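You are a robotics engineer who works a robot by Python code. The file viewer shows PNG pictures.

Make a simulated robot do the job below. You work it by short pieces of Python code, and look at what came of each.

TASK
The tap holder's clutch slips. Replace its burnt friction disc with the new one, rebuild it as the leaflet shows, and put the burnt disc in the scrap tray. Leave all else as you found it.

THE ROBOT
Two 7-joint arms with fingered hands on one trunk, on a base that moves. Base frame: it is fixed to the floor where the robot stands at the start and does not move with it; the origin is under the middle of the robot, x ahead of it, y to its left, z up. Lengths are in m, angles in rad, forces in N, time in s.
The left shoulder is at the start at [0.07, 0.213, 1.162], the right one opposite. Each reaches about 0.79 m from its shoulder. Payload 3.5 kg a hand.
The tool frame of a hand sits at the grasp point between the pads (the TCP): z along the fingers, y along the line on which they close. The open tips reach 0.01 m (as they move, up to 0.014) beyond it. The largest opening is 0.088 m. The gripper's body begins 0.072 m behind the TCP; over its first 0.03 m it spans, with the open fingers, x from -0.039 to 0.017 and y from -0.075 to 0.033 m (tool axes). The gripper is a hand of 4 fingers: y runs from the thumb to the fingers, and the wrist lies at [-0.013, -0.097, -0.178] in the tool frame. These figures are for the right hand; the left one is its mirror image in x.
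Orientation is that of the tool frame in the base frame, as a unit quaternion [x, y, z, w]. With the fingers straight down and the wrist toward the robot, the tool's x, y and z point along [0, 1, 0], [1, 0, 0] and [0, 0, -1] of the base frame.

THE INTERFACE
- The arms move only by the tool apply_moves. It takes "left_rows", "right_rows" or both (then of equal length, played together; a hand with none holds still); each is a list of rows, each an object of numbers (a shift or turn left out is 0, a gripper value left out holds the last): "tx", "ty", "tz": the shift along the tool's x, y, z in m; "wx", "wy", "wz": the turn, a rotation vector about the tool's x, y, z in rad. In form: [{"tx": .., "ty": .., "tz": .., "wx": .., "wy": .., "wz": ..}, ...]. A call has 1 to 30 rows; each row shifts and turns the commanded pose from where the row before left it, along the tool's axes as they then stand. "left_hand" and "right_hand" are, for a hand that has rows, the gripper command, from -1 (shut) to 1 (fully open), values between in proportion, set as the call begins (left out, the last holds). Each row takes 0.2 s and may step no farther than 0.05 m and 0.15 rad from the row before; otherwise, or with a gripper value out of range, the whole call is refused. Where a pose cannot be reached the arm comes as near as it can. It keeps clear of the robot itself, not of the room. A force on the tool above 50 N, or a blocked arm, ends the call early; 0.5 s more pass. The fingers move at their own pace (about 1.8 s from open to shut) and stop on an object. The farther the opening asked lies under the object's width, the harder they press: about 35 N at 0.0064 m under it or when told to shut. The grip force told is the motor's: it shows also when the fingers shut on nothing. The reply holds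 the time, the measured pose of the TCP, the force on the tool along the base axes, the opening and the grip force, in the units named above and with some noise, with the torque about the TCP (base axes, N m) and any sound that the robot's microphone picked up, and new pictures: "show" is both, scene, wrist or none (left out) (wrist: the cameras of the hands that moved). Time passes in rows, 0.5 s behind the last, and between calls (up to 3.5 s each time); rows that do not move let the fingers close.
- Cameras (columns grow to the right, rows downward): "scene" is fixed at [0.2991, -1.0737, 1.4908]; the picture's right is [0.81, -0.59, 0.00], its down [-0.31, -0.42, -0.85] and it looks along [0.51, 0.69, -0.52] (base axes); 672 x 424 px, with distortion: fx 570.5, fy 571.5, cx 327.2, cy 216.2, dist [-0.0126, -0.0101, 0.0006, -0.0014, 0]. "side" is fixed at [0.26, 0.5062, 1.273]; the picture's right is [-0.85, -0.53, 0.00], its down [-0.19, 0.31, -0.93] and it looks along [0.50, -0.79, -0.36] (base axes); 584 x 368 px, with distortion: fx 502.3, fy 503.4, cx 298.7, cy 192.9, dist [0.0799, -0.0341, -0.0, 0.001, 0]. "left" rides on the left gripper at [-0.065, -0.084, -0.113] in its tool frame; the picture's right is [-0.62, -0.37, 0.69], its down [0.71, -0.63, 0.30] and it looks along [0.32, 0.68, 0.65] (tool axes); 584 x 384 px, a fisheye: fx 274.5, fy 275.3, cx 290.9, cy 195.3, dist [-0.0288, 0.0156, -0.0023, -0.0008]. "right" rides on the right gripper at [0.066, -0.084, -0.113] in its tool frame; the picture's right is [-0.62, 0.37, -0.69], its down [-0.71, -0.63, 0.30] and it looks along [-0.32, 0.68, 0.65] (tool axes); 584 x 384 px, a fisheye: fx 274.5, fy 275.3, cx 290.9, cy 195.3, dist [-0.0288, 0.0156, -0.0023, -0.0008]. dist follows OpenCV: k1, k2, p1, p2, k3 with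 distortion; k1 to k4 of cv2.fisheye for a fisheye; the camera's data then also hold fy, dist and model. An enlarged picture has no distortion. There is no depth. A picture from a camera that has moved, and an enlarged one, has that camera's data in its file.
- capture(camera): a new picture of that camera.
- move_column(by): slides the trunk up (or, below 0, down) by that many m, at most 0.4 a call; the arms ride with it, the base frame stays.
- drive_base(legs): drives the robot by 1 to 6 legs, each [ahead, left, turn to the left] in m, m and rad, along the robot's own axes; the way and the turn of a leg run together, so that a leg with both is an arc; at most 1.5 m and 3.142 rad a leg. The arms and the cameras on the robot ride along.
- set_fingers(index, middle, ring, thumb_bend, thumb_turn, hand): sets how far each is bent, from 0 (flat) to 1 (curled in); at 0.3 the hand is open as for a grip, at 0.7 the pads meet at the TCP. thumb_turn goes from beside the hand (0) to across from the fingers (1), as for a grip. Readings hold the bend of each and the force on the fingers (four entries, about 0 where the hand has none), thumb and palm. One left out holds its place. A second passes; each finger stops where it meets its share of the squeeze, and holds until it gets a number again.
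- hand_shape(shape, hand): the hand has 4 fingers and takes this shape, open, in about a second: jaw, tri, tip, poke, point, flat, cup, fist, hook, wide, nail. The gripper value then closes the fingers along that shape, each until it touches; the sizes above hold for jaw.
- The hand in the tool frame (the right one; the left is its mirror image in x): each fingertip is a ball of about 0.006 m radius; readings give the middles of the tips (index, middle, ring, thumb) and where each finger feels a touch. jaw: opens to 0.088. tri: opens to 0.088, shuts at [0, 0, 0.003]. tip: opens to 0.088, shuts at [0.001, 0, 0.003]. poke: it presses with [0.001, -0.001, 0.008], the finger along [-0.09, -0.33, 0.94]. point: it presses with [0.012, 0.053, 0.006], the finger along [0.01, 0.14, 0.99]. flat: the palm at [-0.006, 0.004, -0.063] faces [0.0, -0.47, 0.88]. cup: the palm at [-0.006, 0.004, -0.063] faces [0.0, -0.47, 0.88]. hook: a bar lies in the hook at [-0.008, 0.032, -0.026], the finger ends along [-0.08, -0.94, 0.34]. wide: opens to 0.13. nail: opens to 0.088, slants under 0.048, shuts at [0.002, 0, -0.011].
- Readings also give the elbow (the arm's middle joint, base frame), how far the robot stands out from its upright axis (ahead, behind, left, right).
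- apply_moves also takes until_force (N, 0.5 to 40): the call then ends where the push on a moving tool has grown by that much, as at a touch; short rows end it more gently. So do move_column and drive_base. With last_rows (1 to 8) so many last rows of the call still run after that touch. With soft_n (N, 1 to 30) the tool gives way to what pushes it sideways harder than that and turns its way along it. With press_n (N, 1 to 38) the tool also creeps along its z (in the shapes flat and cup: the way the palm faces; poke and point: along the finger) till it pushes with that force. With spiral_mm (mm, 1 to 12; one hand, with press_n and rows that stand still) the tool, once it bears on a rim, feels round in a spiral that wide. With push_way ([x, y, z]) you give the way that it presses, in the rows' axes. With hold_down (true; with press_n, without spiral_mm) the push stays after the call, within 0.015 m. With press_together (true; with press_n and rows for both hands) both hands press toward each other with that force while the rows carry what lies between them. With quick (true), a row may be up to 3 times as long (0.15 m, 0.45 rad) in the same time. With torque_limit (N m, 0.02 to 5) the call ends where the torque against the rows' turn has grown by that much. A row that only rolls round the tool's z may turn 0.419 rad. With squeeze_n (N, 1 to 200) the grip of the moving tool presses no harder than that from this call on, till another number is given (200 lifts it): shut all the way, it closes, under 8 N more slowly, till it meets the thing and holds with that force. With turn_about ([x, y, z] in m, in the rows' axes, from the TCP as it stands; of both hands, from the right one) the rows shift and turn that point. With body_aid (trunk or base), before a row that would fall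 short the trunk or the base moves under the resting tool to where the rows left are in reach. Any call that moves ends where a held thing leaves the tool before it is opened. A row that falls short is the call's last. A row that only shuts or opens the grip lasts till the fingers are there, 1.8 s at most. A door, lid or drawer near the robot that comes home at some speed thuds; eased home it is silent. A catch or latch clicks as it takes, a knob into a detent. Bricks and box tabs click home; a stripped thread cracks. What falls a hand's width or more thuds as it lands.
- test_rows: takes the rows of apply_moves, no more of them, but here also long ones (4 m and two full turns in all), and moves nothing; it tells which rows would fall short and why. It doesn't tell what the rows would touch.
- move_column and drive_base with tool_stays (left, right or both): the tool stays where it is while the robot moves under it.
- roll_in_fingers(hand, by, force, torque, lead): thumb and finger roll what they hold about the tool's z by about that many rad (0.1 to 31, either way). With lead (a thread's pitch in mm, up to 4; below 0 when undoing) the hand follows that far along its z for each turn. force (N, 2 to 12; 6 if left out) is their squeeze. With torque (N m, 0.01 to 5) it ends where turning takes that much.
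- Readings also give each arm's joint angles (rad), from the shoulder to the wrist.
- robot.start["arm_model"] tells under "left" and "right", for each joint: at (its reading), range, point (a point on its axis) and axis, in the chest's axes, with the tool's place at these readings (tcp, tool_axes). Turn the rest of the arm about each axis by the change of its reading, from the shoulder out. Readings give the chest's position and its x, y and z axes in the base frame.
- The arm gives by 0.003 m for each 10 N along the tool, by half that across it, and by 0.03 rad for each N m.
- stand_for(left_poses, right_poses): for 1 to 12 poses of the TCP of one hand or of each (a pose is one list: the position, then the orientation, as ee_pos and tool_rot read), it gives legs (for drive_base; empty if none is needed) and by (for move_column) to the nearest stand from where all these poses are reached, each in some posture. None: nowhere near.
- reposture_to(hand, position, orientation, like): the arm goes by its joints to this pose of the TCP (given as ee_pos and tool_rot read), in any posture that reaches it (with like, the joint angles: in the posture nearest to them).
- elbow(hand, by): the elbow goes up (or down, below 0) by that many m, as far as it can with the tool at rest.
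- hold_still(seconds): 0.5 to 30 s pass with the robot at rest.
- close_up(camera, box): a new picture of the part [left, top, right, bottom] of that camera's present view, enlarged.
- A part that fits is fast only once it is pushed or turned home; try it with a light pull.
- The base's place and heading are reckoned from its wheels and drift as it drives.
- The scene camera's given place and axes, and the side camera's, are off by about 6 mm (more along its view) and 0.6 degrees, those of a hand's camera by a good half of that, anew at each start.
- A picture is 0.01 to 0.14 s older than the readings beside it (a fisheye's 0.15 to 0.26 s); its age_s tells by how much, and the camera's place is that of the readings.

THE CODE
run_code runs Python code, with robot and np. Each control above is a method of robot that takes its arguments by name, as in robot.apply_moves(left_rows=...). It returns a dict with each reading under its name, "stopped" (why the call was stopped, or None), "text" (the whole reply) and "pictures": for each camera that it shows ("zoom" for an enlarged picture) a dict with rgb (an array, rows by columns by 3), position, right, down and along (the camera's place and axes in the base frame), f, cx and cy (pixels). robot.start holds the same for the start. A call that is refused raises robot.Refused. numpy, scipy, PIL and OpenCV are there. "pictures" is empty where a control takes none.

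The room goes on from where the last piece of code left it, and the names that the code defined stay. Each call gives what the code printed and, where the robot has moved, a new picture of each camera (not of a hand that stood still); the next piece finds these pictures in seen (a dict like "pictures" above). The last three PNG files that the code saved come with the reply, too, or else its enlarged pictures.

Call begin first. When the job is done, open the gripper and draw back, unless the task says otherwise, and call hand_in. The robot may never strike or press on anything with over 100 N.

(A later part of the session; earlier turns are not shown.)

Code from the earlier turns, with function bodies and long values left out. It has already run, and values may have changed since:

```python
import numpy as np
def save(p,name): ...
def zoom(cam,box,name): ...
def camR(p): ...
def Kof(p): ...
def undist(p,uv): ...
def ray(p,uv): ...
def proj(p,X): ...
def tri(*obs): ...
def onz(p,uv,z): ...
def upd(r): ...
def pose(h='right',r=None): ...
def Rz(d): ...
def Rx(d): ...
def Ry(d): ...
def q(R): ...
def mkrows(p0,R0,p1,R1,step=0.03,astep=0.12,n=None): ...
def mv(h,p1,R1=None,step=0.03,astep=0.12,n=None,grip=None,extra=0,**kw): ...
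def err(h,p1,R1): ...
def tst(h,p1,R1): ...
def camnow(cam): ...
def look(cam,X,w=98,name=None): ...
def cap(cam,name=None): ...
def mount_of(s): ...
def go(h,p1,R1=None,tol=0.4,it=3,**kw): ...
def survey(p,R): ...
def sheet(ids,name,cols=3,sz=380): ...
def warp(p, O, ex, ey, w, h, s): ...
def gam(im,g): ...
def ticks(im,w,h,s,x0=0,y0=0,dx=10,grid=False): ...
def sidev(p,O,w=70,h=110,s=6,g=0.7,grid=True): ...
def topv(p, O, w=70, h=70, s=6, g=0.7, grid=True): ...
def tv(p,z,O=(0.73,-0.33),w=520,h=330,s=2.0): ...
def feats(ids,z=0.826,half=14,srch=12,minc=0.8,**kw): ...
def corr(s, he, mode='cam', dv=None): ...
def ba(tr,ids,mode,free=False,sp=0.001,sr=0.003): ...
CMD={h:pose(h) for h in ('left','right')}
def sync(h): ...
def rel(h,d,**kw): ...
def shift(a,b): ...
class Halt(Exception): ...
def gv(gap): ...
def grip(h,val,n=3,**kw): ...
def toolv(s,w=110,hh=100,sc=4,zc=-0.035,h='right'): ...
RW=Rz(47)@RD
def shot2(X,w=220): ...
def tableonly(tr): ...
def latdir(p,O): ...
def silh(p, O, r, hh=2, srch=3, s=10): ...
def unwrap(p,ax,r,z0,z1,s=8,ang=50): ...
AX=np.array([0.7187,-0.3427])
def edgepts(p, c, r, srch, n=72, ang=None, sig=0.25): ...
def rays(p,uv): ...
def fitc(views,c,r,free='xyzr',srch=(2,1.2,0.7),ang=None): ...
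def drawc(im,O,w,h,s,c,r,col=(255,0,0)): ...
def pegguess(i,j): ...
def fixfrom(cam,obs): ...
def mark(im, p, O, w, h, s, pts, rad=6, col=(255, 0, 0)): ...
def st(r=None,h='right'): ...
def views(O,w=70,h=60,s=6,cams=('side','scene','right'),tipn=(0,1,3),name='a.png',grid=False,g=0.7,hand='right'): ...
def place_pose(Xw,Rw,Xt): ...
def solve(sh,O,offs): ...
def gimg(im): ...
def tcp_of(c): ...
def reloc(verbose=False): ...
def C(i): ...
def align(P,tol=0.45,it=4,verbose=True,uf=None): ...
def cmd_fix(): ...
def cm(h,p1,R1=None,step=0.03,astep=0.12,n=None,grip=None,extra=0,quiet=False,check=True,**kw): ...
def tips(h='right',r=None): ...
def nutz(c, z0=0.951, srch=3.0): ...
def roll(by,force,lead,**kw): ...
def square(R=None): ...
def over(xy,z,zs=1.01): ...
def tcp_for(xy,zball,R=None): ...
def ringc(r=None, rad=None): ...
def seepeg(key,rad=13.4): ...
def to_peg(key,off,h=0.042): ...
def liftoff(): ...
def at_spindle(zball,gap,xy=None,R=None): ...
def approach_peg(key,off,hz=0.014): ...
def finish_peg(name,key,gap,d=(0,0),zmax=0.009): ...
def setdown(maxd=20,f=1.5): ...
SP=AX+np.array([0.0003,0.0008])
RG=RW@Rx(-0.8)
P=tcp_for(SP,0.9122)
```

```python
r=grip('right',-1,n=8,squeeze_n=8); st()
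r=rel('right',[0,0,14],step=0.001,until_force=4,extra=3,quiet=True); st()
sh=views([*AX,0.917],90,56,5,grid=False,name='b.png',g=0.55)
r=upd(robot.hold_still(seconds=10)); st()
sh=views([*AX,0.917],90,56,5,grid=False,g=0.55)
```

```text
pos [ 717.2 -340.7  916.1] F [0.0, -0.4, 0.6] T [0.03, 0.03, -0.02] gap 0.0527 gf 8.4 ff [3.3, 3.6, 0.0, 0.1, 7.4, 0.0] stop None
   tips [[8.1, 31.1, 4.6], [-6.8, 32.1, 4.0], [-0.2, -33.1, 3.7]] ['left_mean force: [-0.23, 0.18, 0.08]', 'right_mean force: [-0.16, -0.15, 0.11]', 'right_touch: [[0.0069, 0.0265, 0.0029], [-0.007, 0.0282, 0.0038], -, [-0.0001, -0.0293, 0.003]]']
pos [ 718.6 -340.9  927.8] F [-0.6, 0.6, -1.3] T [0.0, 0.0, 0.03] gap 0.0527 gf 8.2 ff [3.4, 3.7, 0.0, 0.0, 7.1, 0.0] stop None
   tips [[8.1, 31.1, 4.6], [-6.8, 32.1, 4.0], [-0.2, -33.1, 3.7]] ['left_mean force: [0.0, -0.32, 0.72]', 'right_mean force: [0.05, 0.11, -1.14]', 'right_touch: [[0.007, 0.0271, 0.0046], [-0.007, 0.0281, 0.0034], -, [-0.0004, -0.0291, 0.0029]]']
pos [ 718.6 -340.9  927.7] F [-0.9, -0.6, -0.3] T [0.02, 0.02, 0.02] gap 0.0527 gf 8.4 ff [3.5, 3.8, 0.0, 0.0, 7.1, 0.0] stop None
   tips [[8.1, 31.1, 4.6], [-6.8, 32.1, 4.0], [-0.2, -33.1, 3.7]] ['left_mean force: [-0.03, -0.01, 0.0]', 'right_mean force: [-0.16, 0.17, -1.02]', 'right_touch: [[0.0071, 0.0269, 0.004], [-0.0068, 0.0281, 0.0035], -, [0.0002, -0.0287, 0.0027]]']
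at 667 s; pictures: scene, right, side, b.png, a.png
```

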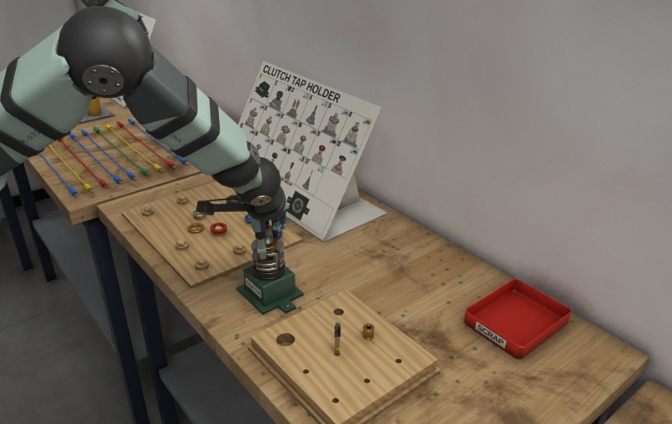

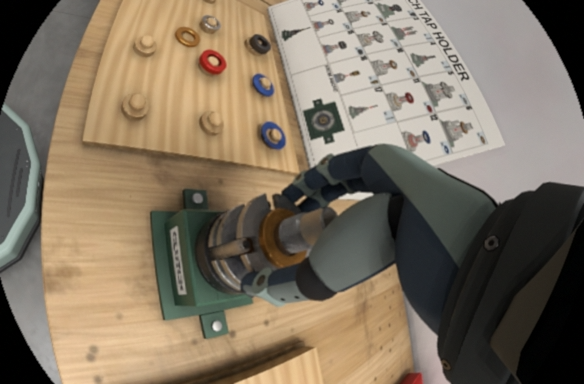

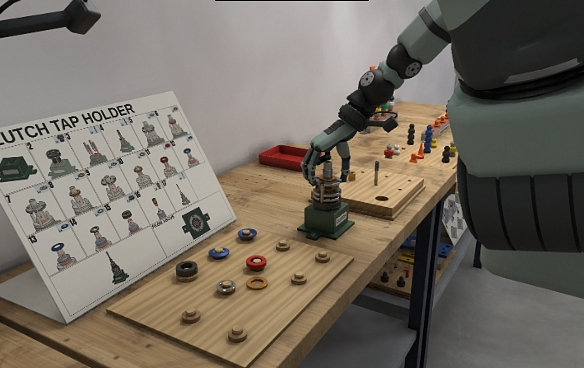

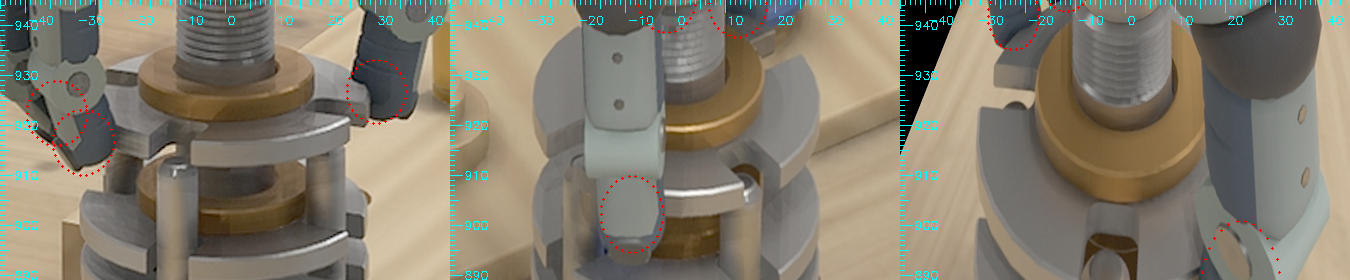

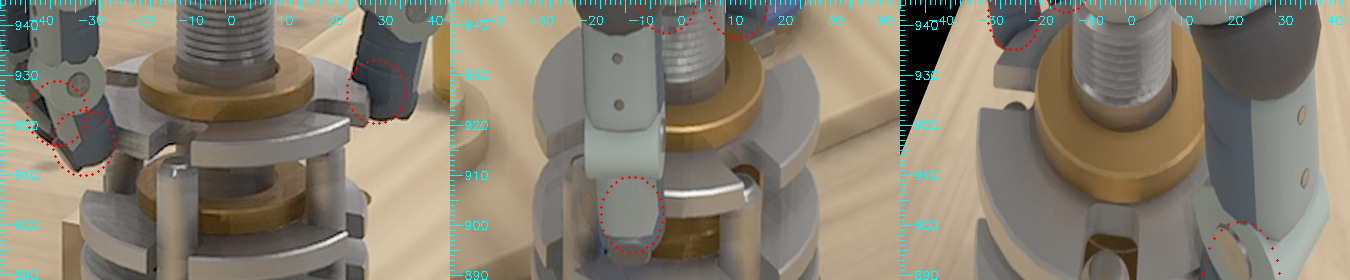

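```python
SPEED=[0.025]
def over(xy,z,zs=1.01):
    p=CMD['right'][0]; s=SPEED[0]
    if p[2]<zs-0.005: cm('right',[p[0],p[1],zs],step=s*0.8)
    cm('right',[*xy,zs],step=s)
    cm('right',[*xy,z],step=s*0.8,extra=3)
SPEED[0]=0.012
rel('right',[0.5,-0.7,0])
liftoff(); off=ringc(rad=28.5)
s9=look('right',CMD['right'][0]-[0,0,0.003],150)
sh=approach_peg((0,-1),off,0.016)
```

```text
touch [[6.3, 26.7, 4.3], [-7.1, 27.6, 3.8], [-0.8, -28.4, 3.1]] centre -0.6 -0.3 res [-0.1 -0.3 -0.3]
peg fit [ 733.2 -201.9] 0.09 0.97 ring [ 734.5 -202.4  873.6] move [-1.3  0.5]
pos [ 731.7 -200.3  857.3] F [0.2, 0.6, -1.1] T [-0.03, 0.0, 0.03] gap 0.0507 gf 7.9 ff [3.3, 4.3, 0.0, 0.1, 7.5, 0.0] stop None
   tips [[7.7, 30.7, 3.0], [-7.3, 31.6, 4.1], [0.5, -33.1, 1.7]] ['left_mean force: [-0.06, -0.36, -0.01]', 'right_mean force: [0.04, -0.24, -0.82]', 'right_touch: [[0.007, 0.0271, 0.0031], [-0.0077, 0.028, 0.0042], -, [-0.0003, -0.0286, 0.0023]]']
at 683 s; pictures: scene, right, side, b.png, a.png
```

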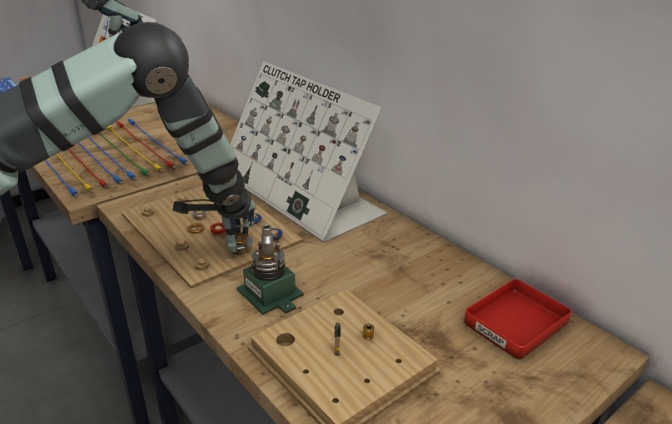

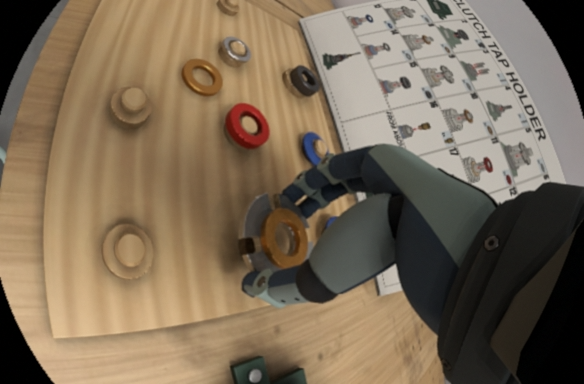

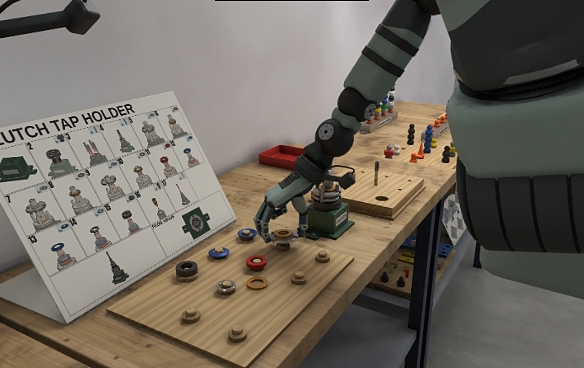

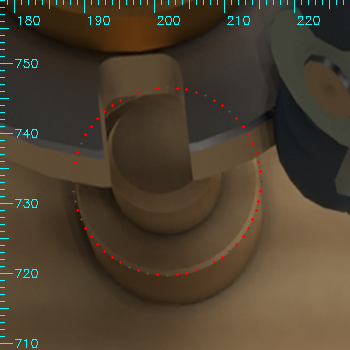

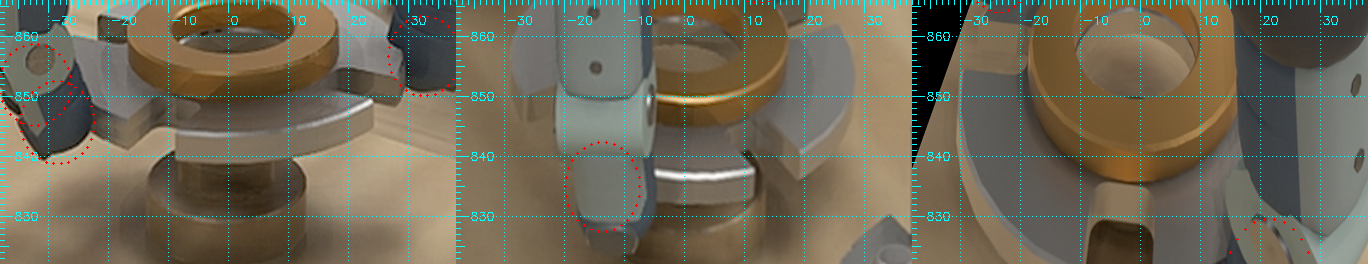

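```python
finish_peg('plate9',(0,-1),0.067,(-1.0,0),zmax=0.010)
SPEED[0]=0.025
P=tcp_for(SP,0.9027)
at_spindle(0.9127,0.068); st()
r=rel('right',[0,0,-9.5],step=0.001,until_force=2,quiet=True,extra=3); st(); print(reloc()[0],P)
sh=views([*AX,0.930],96,100,4.5,grid=True,name='a.png',g=0.6)
```

```text
pos [ 734.2 -200.   842.8] F [0.5, 0.9, 0.1] T [0.01, -0.01, -0.01] gap 0.0517 gf 8.5 ff [3.4, 4.0, 0.0, 0.0, 7.3, 0.1] stop stopped in row 21 (right hand): the force on the tool changed by as much as was asked; the commanded pose now lies on the row's line, as far along as the tool got
   tips [[7.7, 30.7, 3.0], [-7.3, 31.6, 4.1], [1.3, -32.6, 3.3]] ['right_touch: [[0.0074, 0.0267, 0.0025], [-0.0082, 0.0276, 0.0047], -, [-0.0002, -0.0283, 0.0028]]']
aligned [ 719.3 -341.6  915.6] err [-0.4 -0.3  0.2] n 42 it 3
pos [ 719.5 -339.7  915.8] F [-0.9, -0.3, -0.2] T [-0.04, -0.02, 0.0] gap 0.069 gf 0.1 ff [0.0, 0.1, 0.1, 0.0, 0.0, 0.0] stop None
   tips [[8.0, 39.0, 2.7], [-7.4, 38.9, 3.4], [-0.9, -39.2, 3.4]] ['left_mean force: [-0.18, 0.22, 0.1]', 'right_mean force: [-0.23, -0.09, 0.28]']
pos [ 718.  -340.5  907.4] F [-0.6, 0.5, -0.2] T [0.02, 0.0, -0.02] gap 0.069 gf 0.0 ff [0.0, 0.0, 0.1, 0.0, 0.0, 0.0] stop None
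   tips [[8.0, 39.0, 2.7], [-7.4, 38.9, 3.4], [-0.9, -39.2, 3.4]] ['left_mean force: [-0.03, 0.22, 0.22]', 'right_mean force: [0.04, -0.29, 0.13]']
[ 0.7196 -0.3415  0.9065] [ 0.719  -0.3419  0.9058]
at 708 s; pictures: scene, right, side, c.png, a.png
```

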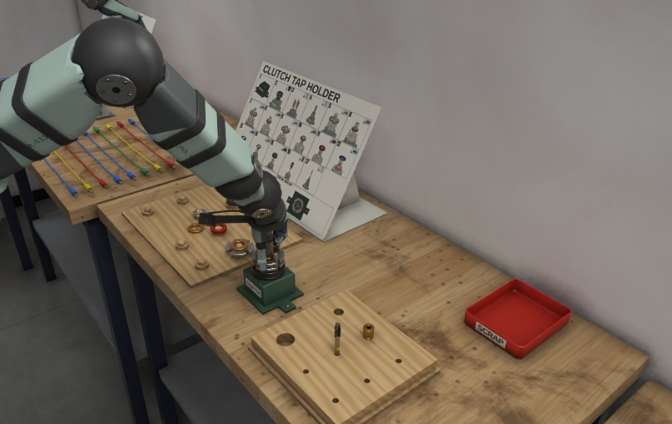

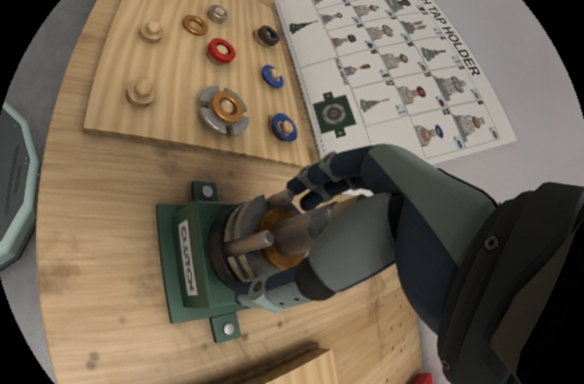

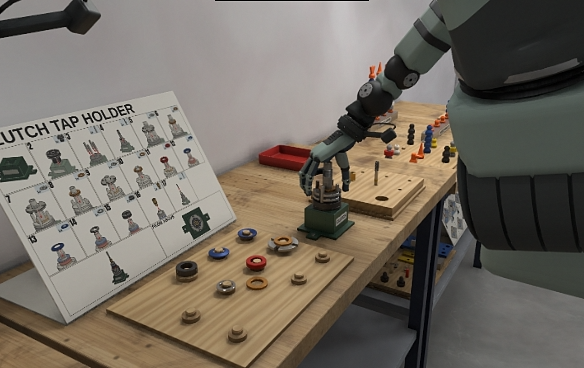

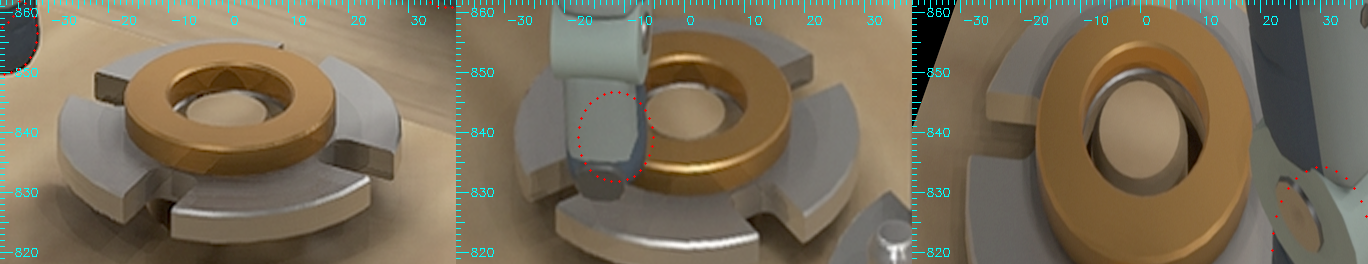

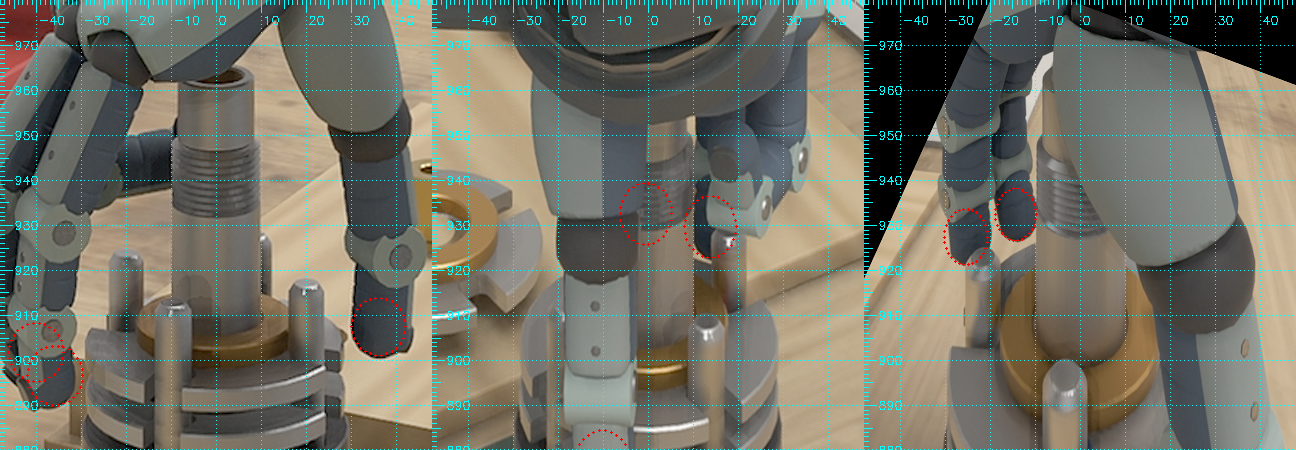

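```python
r=rel('right',[0,0,-10],step=0.0007,until_force=1.5,quiet=True,extra=3); st(); p=reloc()[0]; print(p)
sh=views([*AX,0.930],96,100,4.5,grid=True,name='a.png',g=0.6)
CMD['right']=(p,RG); cm('right',P+[0,0,0.0015],step=0.002,extra=2); align(P,tol=0.4,it=3); st()
```

```text
pos [ 719.4 -340.   898.2] F [0.9, 0.5, 0.6] T [-0.02, 0.04, 0.01] gap 0.069 gf 0.1 ff [0.0, 0.0, 0.0, 0.1, 0.0, 1.4] stop stopped in row 14 (right hand): the force on the tool changed by as much as was asked; the commanded pose now lies on the row's line, as far along as the tool got
   tips [[8.0, 39.0, 2.7], [-7.4, 38.9, 3.4], [-0.9, -39.2, 3.4]] []
[ 0.7191 -0.341   0.8985]
aligned [ 718.5 -341.5  905.3] err [ 0.5 -0.5  0.5] n 39 it 3
pos [ 718.6 -341.5  905.4] F [0.4, 0.1, 0.6] T [0.01, 0.0, -0.04] gap 0.069 gf 0.1 ff [0.1, 0.0, 0.0, 0.1, 0.1, 0.0] stop None
   tips [[8.0, 39.0, 2.7], [-7.4, 38.9, 3.4], [-0.9, -39.2, 3.4]] ['left_mean force: [0.05, 0.25, 0.0]', 'right_mean force: [-0.17, 0.05, -0.04]']
at 716 s; pictures: scene, side, a.png
```

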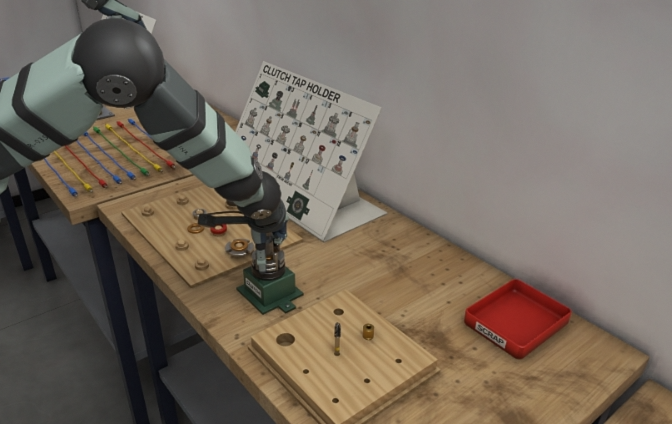

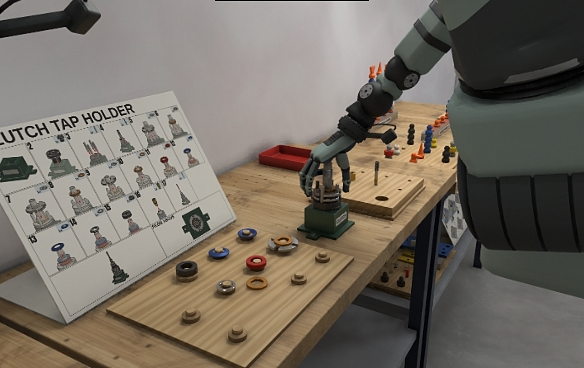

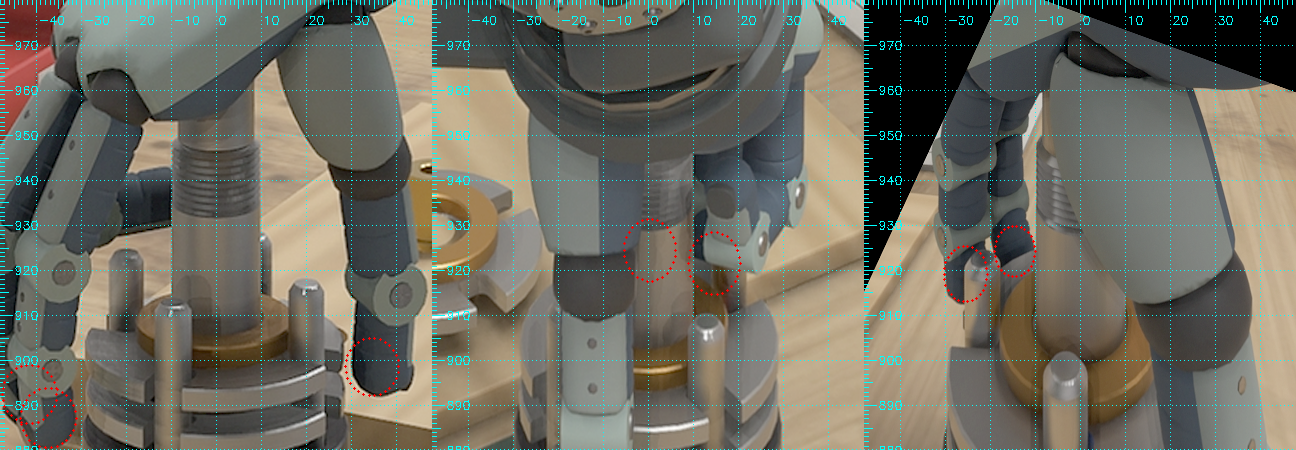

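```python
r=grip('right',-1,n=8,squeeze_n=8); st()
r=rel('right',[0,0,22],step=0.001,until_force=4,extra=3,quiet=True); st()
sh=views([*AX,0.912],90,60,5,grid=False,name='a.png',g=0.55)
```

```text
pos [ 718.6 -341.4  905.4] F [-0.7, 0.7, 0.1] T [0.04, 0.03, 0.05] gap 0.0534 gf 7.8 ff [3.3, 3.6, 0.0, 0.0, 6.8, 0.1] stop None
   tips [[8.3, 29.6, 4.4], [-7.7, 30.8, 3.1], [0.3, -34.1, 3.1]] ['left_mean force: [-0.08, 0.31, 0.15]', 'right_mean force: [0.06, 0.05, 0.11]', 'right_touch: [[0.0067, 0.0264, 0.0021], [-0.0064, 0.0273, 0.0023], -, [0.0002, -0.0305, 0.0031]]']
pos [ 717.7 -339.8  928.7] F [0.8, 0.7, -1.5] T [-0.01, -0.01, -0.02] gap 0.0513 gf 8.0 ff [4.0, 3.8, 0.0, 0.0, 6.5, 0.0] stop None
   tips [[7.8, 30.2, 3.8], [-7.7, 30.8, 3.1], [0.2, -34.4, 2.5]] ['left_mean force: [0.27, 0.04, 0.11]', 'right_mean force: [0.67, 1.39, -1.31]', 'right_touch: [[0.007, 0.0255, 0.0032], [-0.007, 0.0268, 0.0031], -, [-0.0004, -0.0294, 0.0026]]']
at 724 s; pictures: scene, right, side, a.png
```

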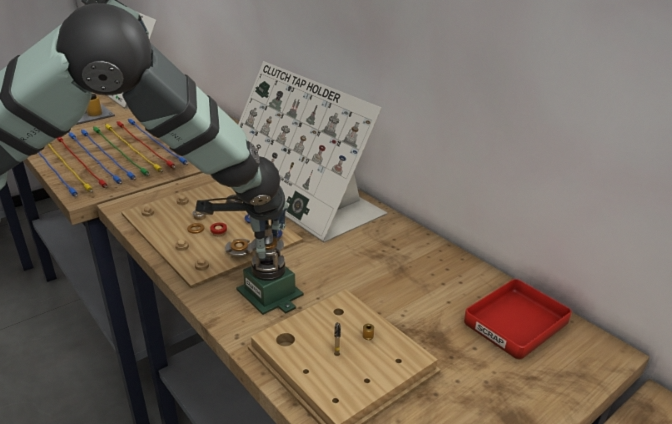

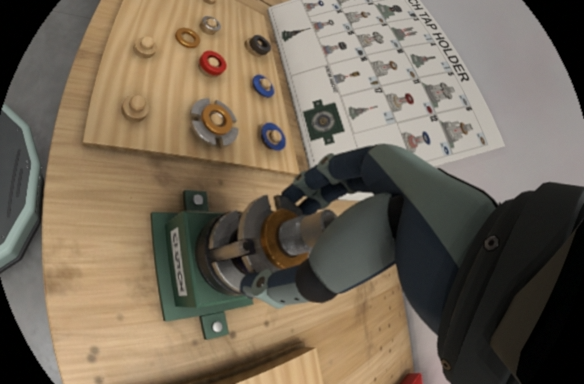

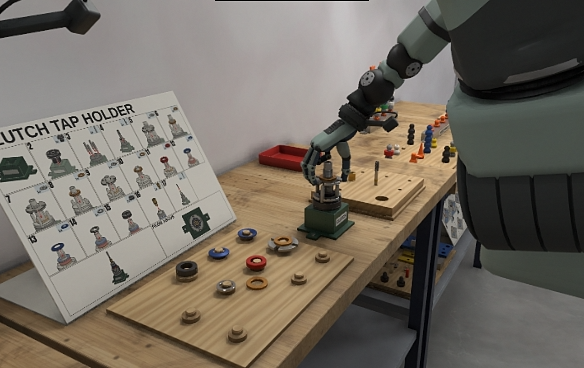

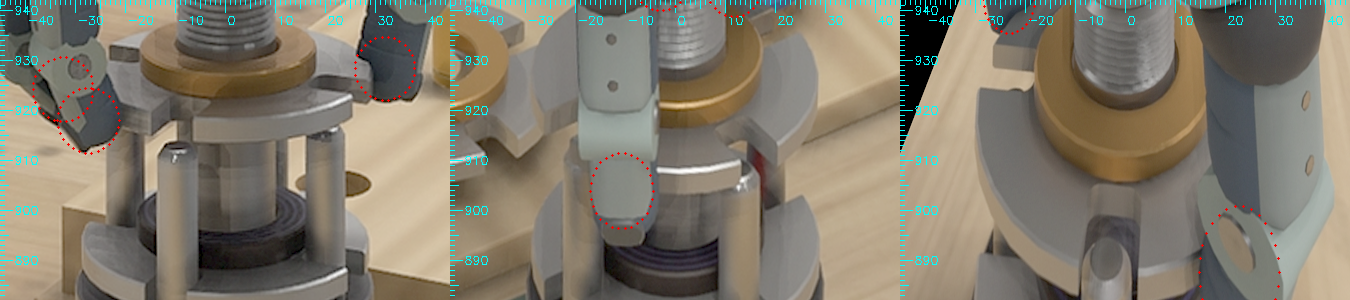

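```python
SPEED[0]=0.012
rel('right',[0.5,0.8,0])
liftoff(); off=ringc(rad=28.5)
sh=approach_peg((-1,-1),off,0.016)
```

```text
touch [[6.9, 25.9, 3.0], [-6.9, 27.0, 3.6], [0.1, -30.1, 2.5]] centre 0.1 -1.3 res [0.1 0.3 0.3]
peg fit [ 649.7 -205.4] 0.0 0.94 ring [ 649.  -207.9  876.6] move [0.8 2.5]
pos [ 650.5 -201.2  856.6] F [0.1, 0.9, -1.0] T [-0.01, 0.0, 0.02] gap 0.0517 gf 8.0 ff [3.4, 3.7, 0.1, 0.0, 7.0, 0.0] stop None
   tips [[7.9, 29.6, 2.9], [-6.8, 31.5, 5.2], [0.5, -33.8, 3.1]] ['left_mean force: [0.02, 0.28, -0.16]', 'right_mean force: [-0.08, 0.25, -0.94]', 'right_touch: [[0.0074, 0.026, 0.0027], [-0.0067, 0.0272, 0.0042], -, [0.0003, -0.0303, 0.0034]]']
at 739 s; pictures: scene, right, side, b.png, a.png
```

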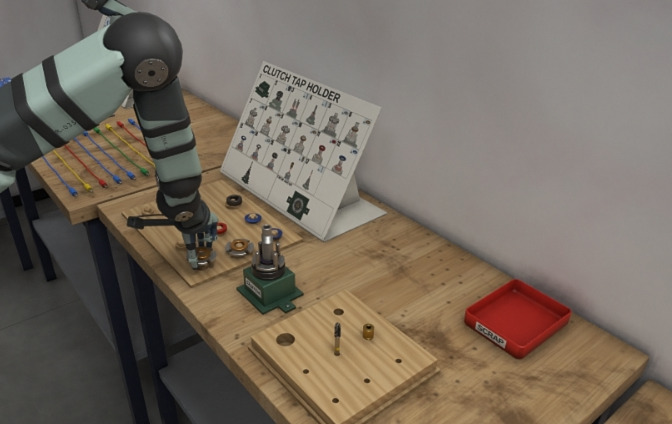

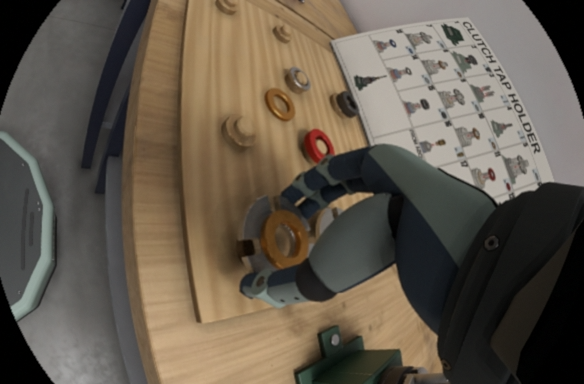

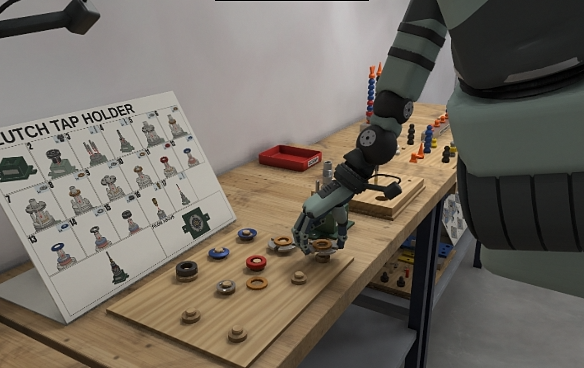

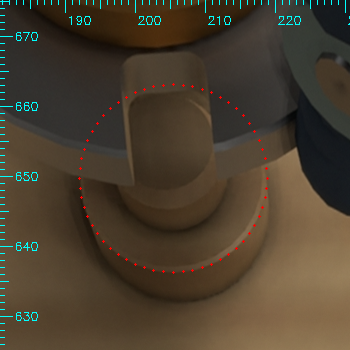

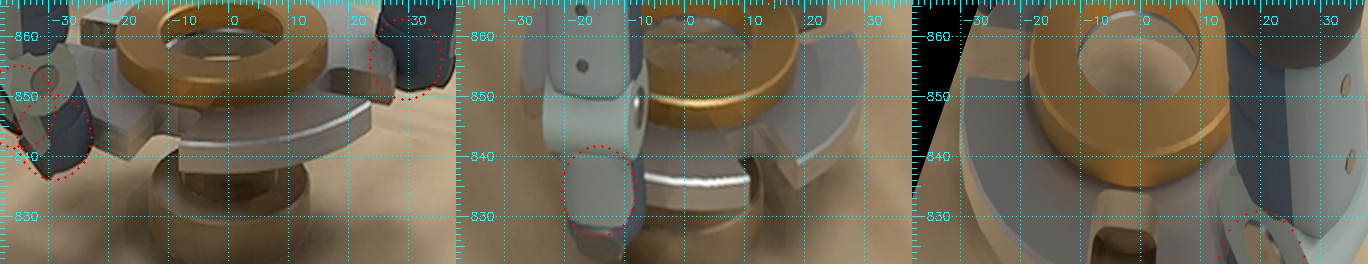

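```python
finish_peg('plate7',(-1,-1),0.067,(1.2,0),zmax=0.010)
SPEED[0]=0.025
xy5=SP+RW[:2,1]*0.0045
P=tcp_for(xy5,0.8927)
at_spindle(0.9027,0.079,xy=xy5); st()
r=rel('right',[0,0,-10],step=0.0007,until_force=1.5,quiet=True,extra=3); st(); print(reloc()[0],P)
sh=views([*AX,0.920],100,100,4.5,grid=True,name='a.png',g=0.6)
```

```text
pos [ 647.7 -202.2  841.2] F [0.0, -0.1, 0.6] T [0.01, -0.02, -0.05] gap 0.0524 gf 8.2 ff [3.0, 4.2, 0.1, 0.1, 7.0, 0.0] stop stopped in row 19 (right hand): the force on the tool changed by as much as was asked; the commanded pose now lies on the row's line, as far along as the tool got
   tips [[8.7, 29.7, 4.1], [-6.8, 31.5, 5.2], [0.0, -34.6, 3.3]] ['right_touch: [[0.0068, 0.0268, 0.0043], [-0.0066, 0.0272, 0.0033], -, [-0.0009, -0.0301, 0.0028]]']
aligned [ 721.9 -338.9  905.5] err [0.1 0.3 0.3] n 38 it 1
pos [ 722.5 -338.3  905.7] F [-0.3, -0.2, 0.3] T [-0.03, -0.03, 0.03] gap 0.0801 gf 0.1 ff [0.1, 0.0, 0.0, 0.1, 0.0, 0.0] stop None
   tips [[7.1, 45.1, 4.2], [-7.7, 45.9, 4.1], [0.2, -46.3, 3.1]] ['left_mean force: [-0.31, -0.29, 0.09]', 'right_mean force: [0.1, -0.28, 0.29]']
pos [ 722.  -337.   895.6] F [0.6, 0.2, -0.6] T [-0.01, -0.02, 0.01] gap 0.0801 gf 0.0 ff [0.0, 0.1, 0.0, 0.0, 0.0, 0.0] stop None
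   tips [[7.1, 45.1, 4.2], [-7.7, 45.9, 4.1], [0.2, -46.3, 3.1]] ['left_mean force: [-0.4, 0.24, 0.15]', 'right_mean force: [0.13, -0.23, 0.2]']
[ 0.7222 -0.3379  0.8953] [ 0.722  -0.3386  0.8958]
at 765 s; pictures: scene, right, side, c.png, a.png
```

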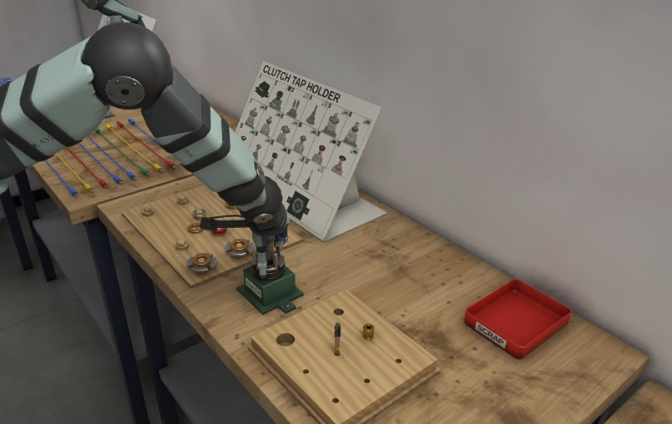

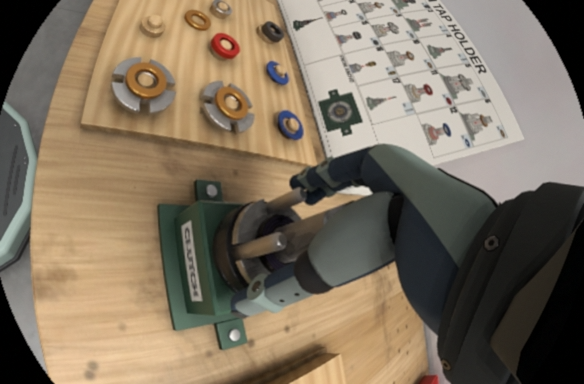

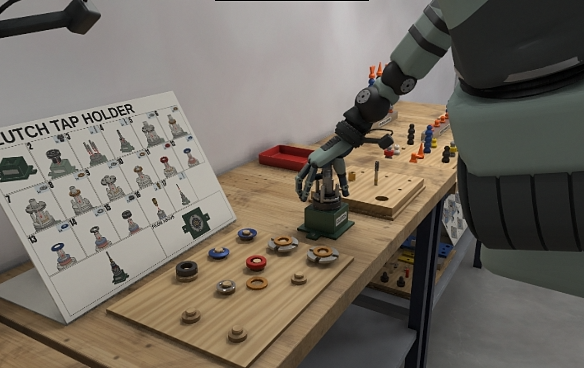

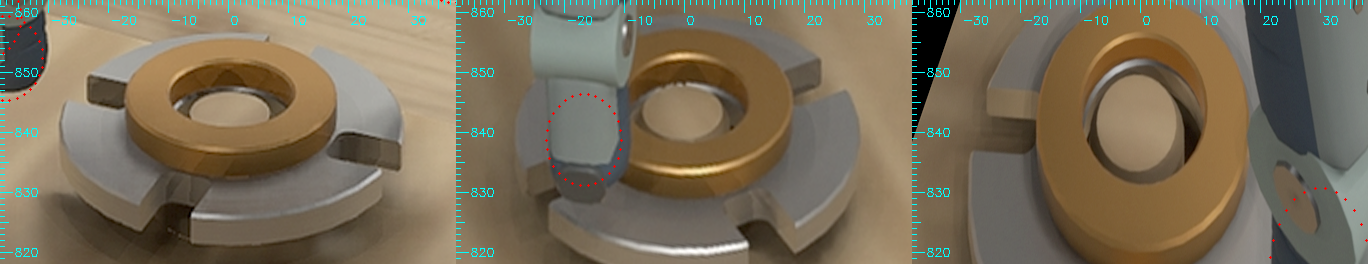

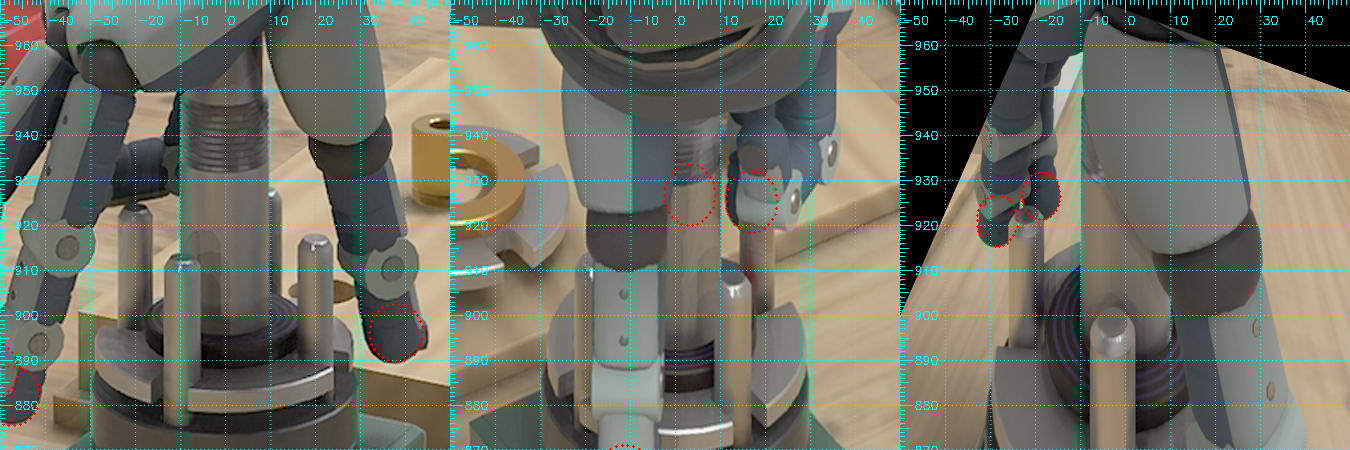

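```python
r=grip('right',-1,n=8,squeeze_n=8); st()
r=rel('right',[0,0,8],step=0.001,until_force=4,extra=3,quiet=True); st()
sh=views([*AX,0.912],100,76,4.5,grid=False,name='a.png',g=0.55)
```

```text
pos [ 721.9 -337.1  895.6] F [-1.0, 0.1, -0.5] T [0.0, 0.03, -0.01] gap 0.0519 gf 7.6 ff [4.2, 3.3, 0.1, 0.0, 7.9, 0.1] stop None
   tips [[7.0, 25.7, 2.8], [-7.3, 27.0, 2.9], [-0.1, -38.2, 2.7]] ['left_mean force: [-0.02, 0.12, -0.01]', 'right_mean force: [-0.26, -0.32, 0.05]', 'right_touch: [[0.0064, 0.0216, 0.0035], [-0.0065, 0.0231, 0.0026], -, [0.0, -0.0335, 0.0031]]']
pos [ 720.3 -337.6  902.8] F [0.2, 0.5, -1.2] T [0.04, 0.0, 0.05] gap 0.0518 gf 8.2 ff [4.7, 3.4, 0.0, 0.0, 7.7, 0.1] stop None
   tips [[7.0, 25.7, 2.8], [-7.3, 27.0, 2.9], [1.0, -38.0, 3.0]] ['left_mean force: [0.2, -0.3, -0.17]', 'right_mean force: [0.27, 0.0, -0.92]', 'right_touch: [[0.0068, 0.022, 0.004], [-0.0072, 0.0224, 0.0032], -, [0.0005, -0.034, 0.0032]]']
at 770 s; pictures: scene, right, side, a.png
```

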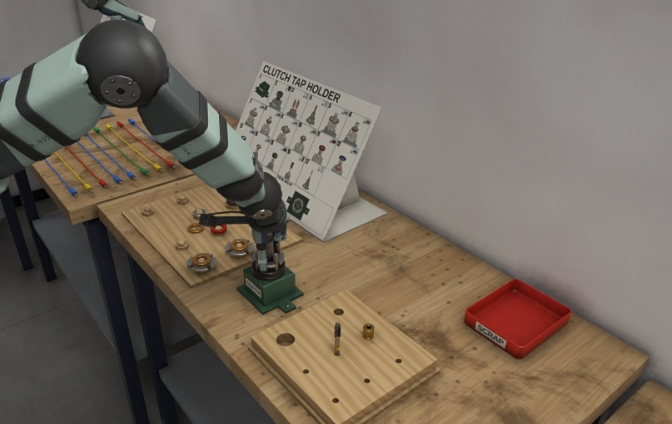

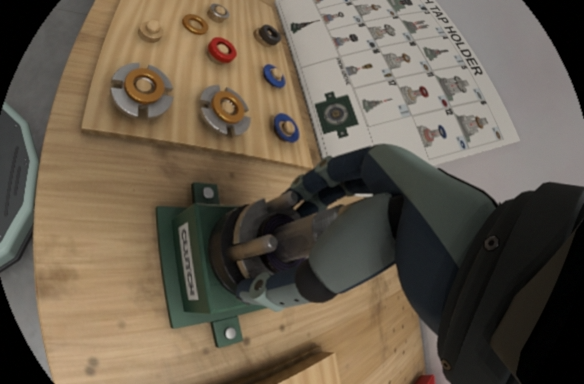

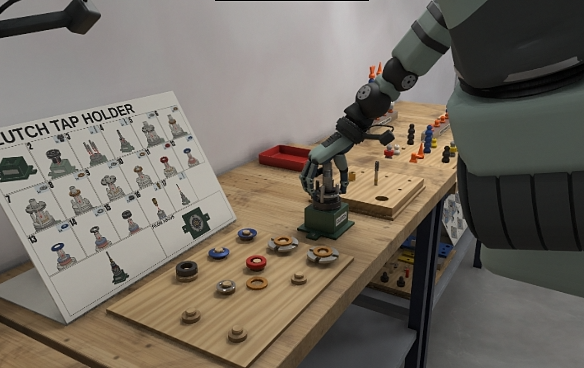

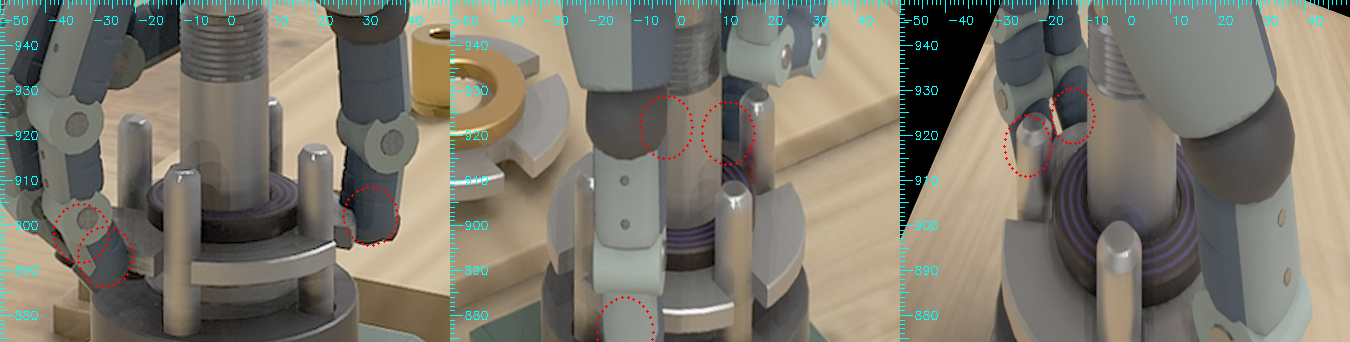

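```python
SPEED[0]=0.012
r=rel('right',[0,0,30],step=0.001,until_force=4,extra=3,quiet=True); st()
if r['stopped']: raise Halt('drag')
liftoff(); off=ringc(rad=28.5)
sp=views([*AX,0.915],80,110,5,name='c.png',g=0.6,tipn=(0,))
sh=approach_peg((-1,0),off,0.016)
```

```text
pos [ 721.6 -337.3  934.4] F [-0.7, 0.8, -0.6] T [0.01, -0.01, 0.0] gap 0.051 gf 8.4 ff [4.0, 3.8, 0.0, 0.1, 7.3, 0.1] stop None
   tips [[7.5, 26.3, 4.3], [-7.1, 26.7, 3.8], [-0.6, -38.8, 3.1]] ['left_mean force: [0.07, 0.01, -0.31]', 'right_mean force: [-0.19, 0.48, -1.03]', 'right_touch: [[0.0062, 0.0233, 0.0043], [-0.0072, 0.0234, 0.0034], -, [0.0006, -0.0336, 0.0028]]']
touch [[6.4, 22.5, 3.9], [-7.0, 22.6, 3.7], [0.5, -34.4, 2.7]] centre 0.1 -5.4 res [0.2 0.3 0.5]
peg fit [ 647.  -119.2] 0.23 0.69 ring [ 643.4 -125.7  875. ] move [3.6 6.5]
pos [ 650.3 -113.5  857.5] F [-0.1, 0.2, -0.8] T [0.02, 0.01, -0.01] gap 0.0496 gf 7.8 ff [3.6, 3.3, 0.0, 0.0, 6.6, 0.0] stop None
   tips [[7.5, 26.3, 4.3], [-7.1, 26.7, 3.8], [1.2, -38.5, 2.3]] ['left_mean force: [0.16, -0.05, -0.29]', 'right_mean force: [-0.17, 0.08, -0.86]', 'right_touch: [[0.0063, 0.0224, 0.0044], [-0.0065, 0.0231, 0.0044], -, [0.0004, -0.0347, 0.002]]']
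at 795 s; pictures: scene, right, side, c.png, b.png, a.png
```

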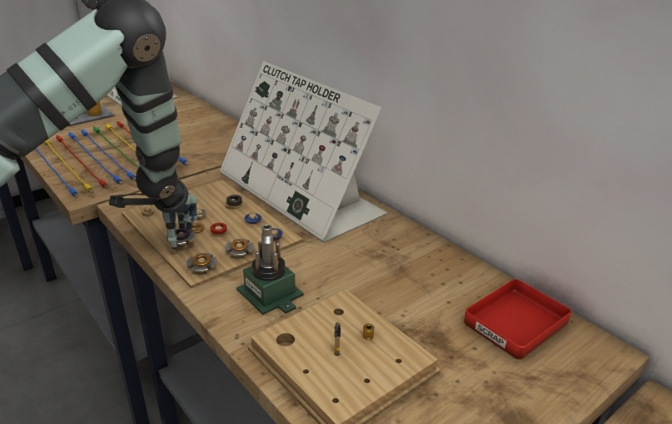

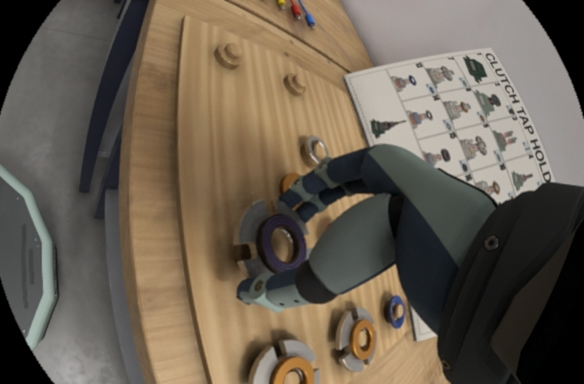

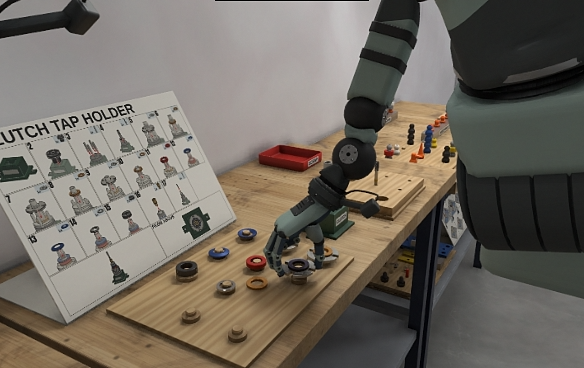

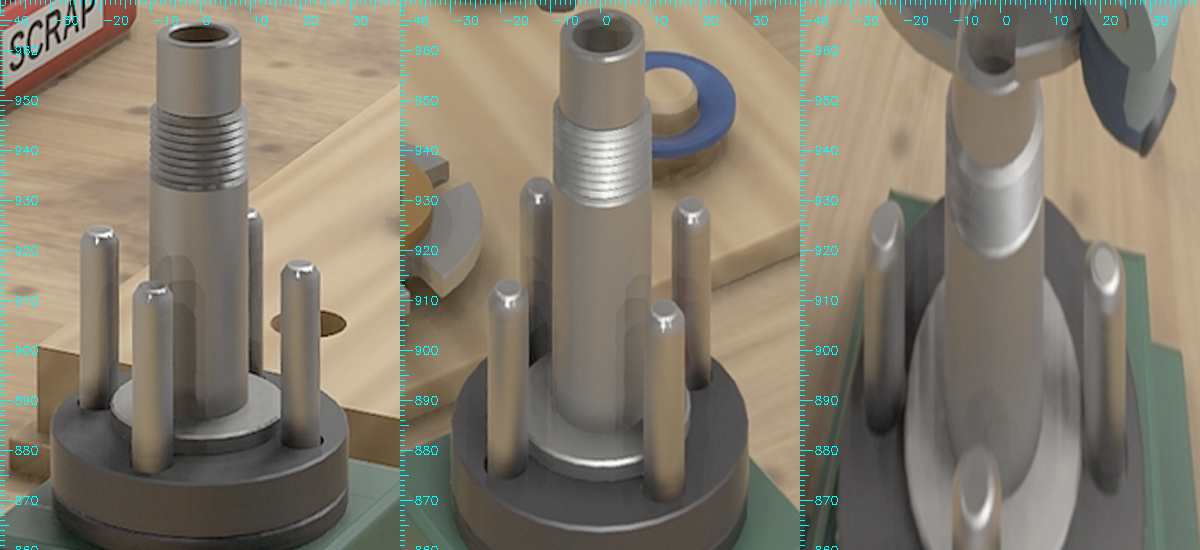

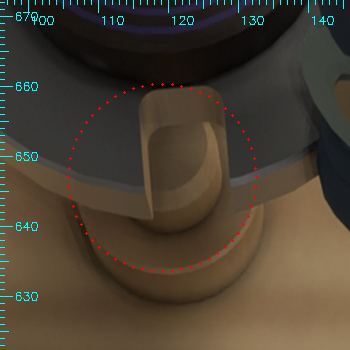

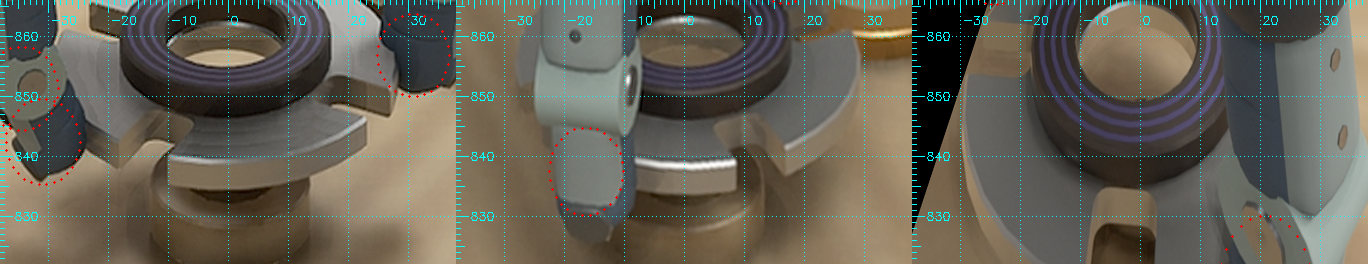

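```python
finish_peg('plate5',(-1,0),0.076,(0.5,0),zmax=0.010)
SPEED[0]=0.025
ND=np.array([0.693,-0.070])
cm('right',[*ND,0.885],extra=3)
sh=views([*ND,0.829],60,40,7,grid=True,name='a.png',tipn=(0,))
sheet([topv(c,[*ND,0.8295],50,50,8,g=1) for c in sh],'b.png',sz=None)
for c in sh[:2]: print(fitc([c],[*ND,0.8295],17.3,'xy'),fitc([c],[*ND,0.8295],10.6,'xy'))
```

```text
pos [ 648.8 -112.7  842.4] F [-0.5, 0.1, 0.4] T [0.02, -0.05, 0.01] gap 0.0496 gf 8.3 ff [3.6, 3.4, 0.0, 0.0, 7.0, 0.1] stop stopped in row 20 (right hand): the force on the tool changed by as much as was asked; the commanded pose now lies on the row's line, as far along as the tool got
   tips [[7.5, 26.3, 4.3], [-7.1, 26.7, 3.8], [1.2, -38.5, 2.3]] ['right_touch: [[0.0062, 0.0226, 0.0038], [-0.0062, 0.0235, 0.003], -, [-0.0003, -0.0335, 0.003]]']
(array([691.7814, -68.7965, 829.5   ,  17.3   ]), 0.2, 0.64) (array([692.0517, -68.5745, 829.5   ,  10.6   ]), 0.27, 0.51)
(array([694.2509, -69.884 , 829.5   ,  17.3   ]), 0.28, 0.55) (array([693.0198, -71.0707, 829.5   ,  10.6   ]), 0.3, 0.5)
at 805 s; pictures: scene, right, side, c.png, a.png, b.png
```

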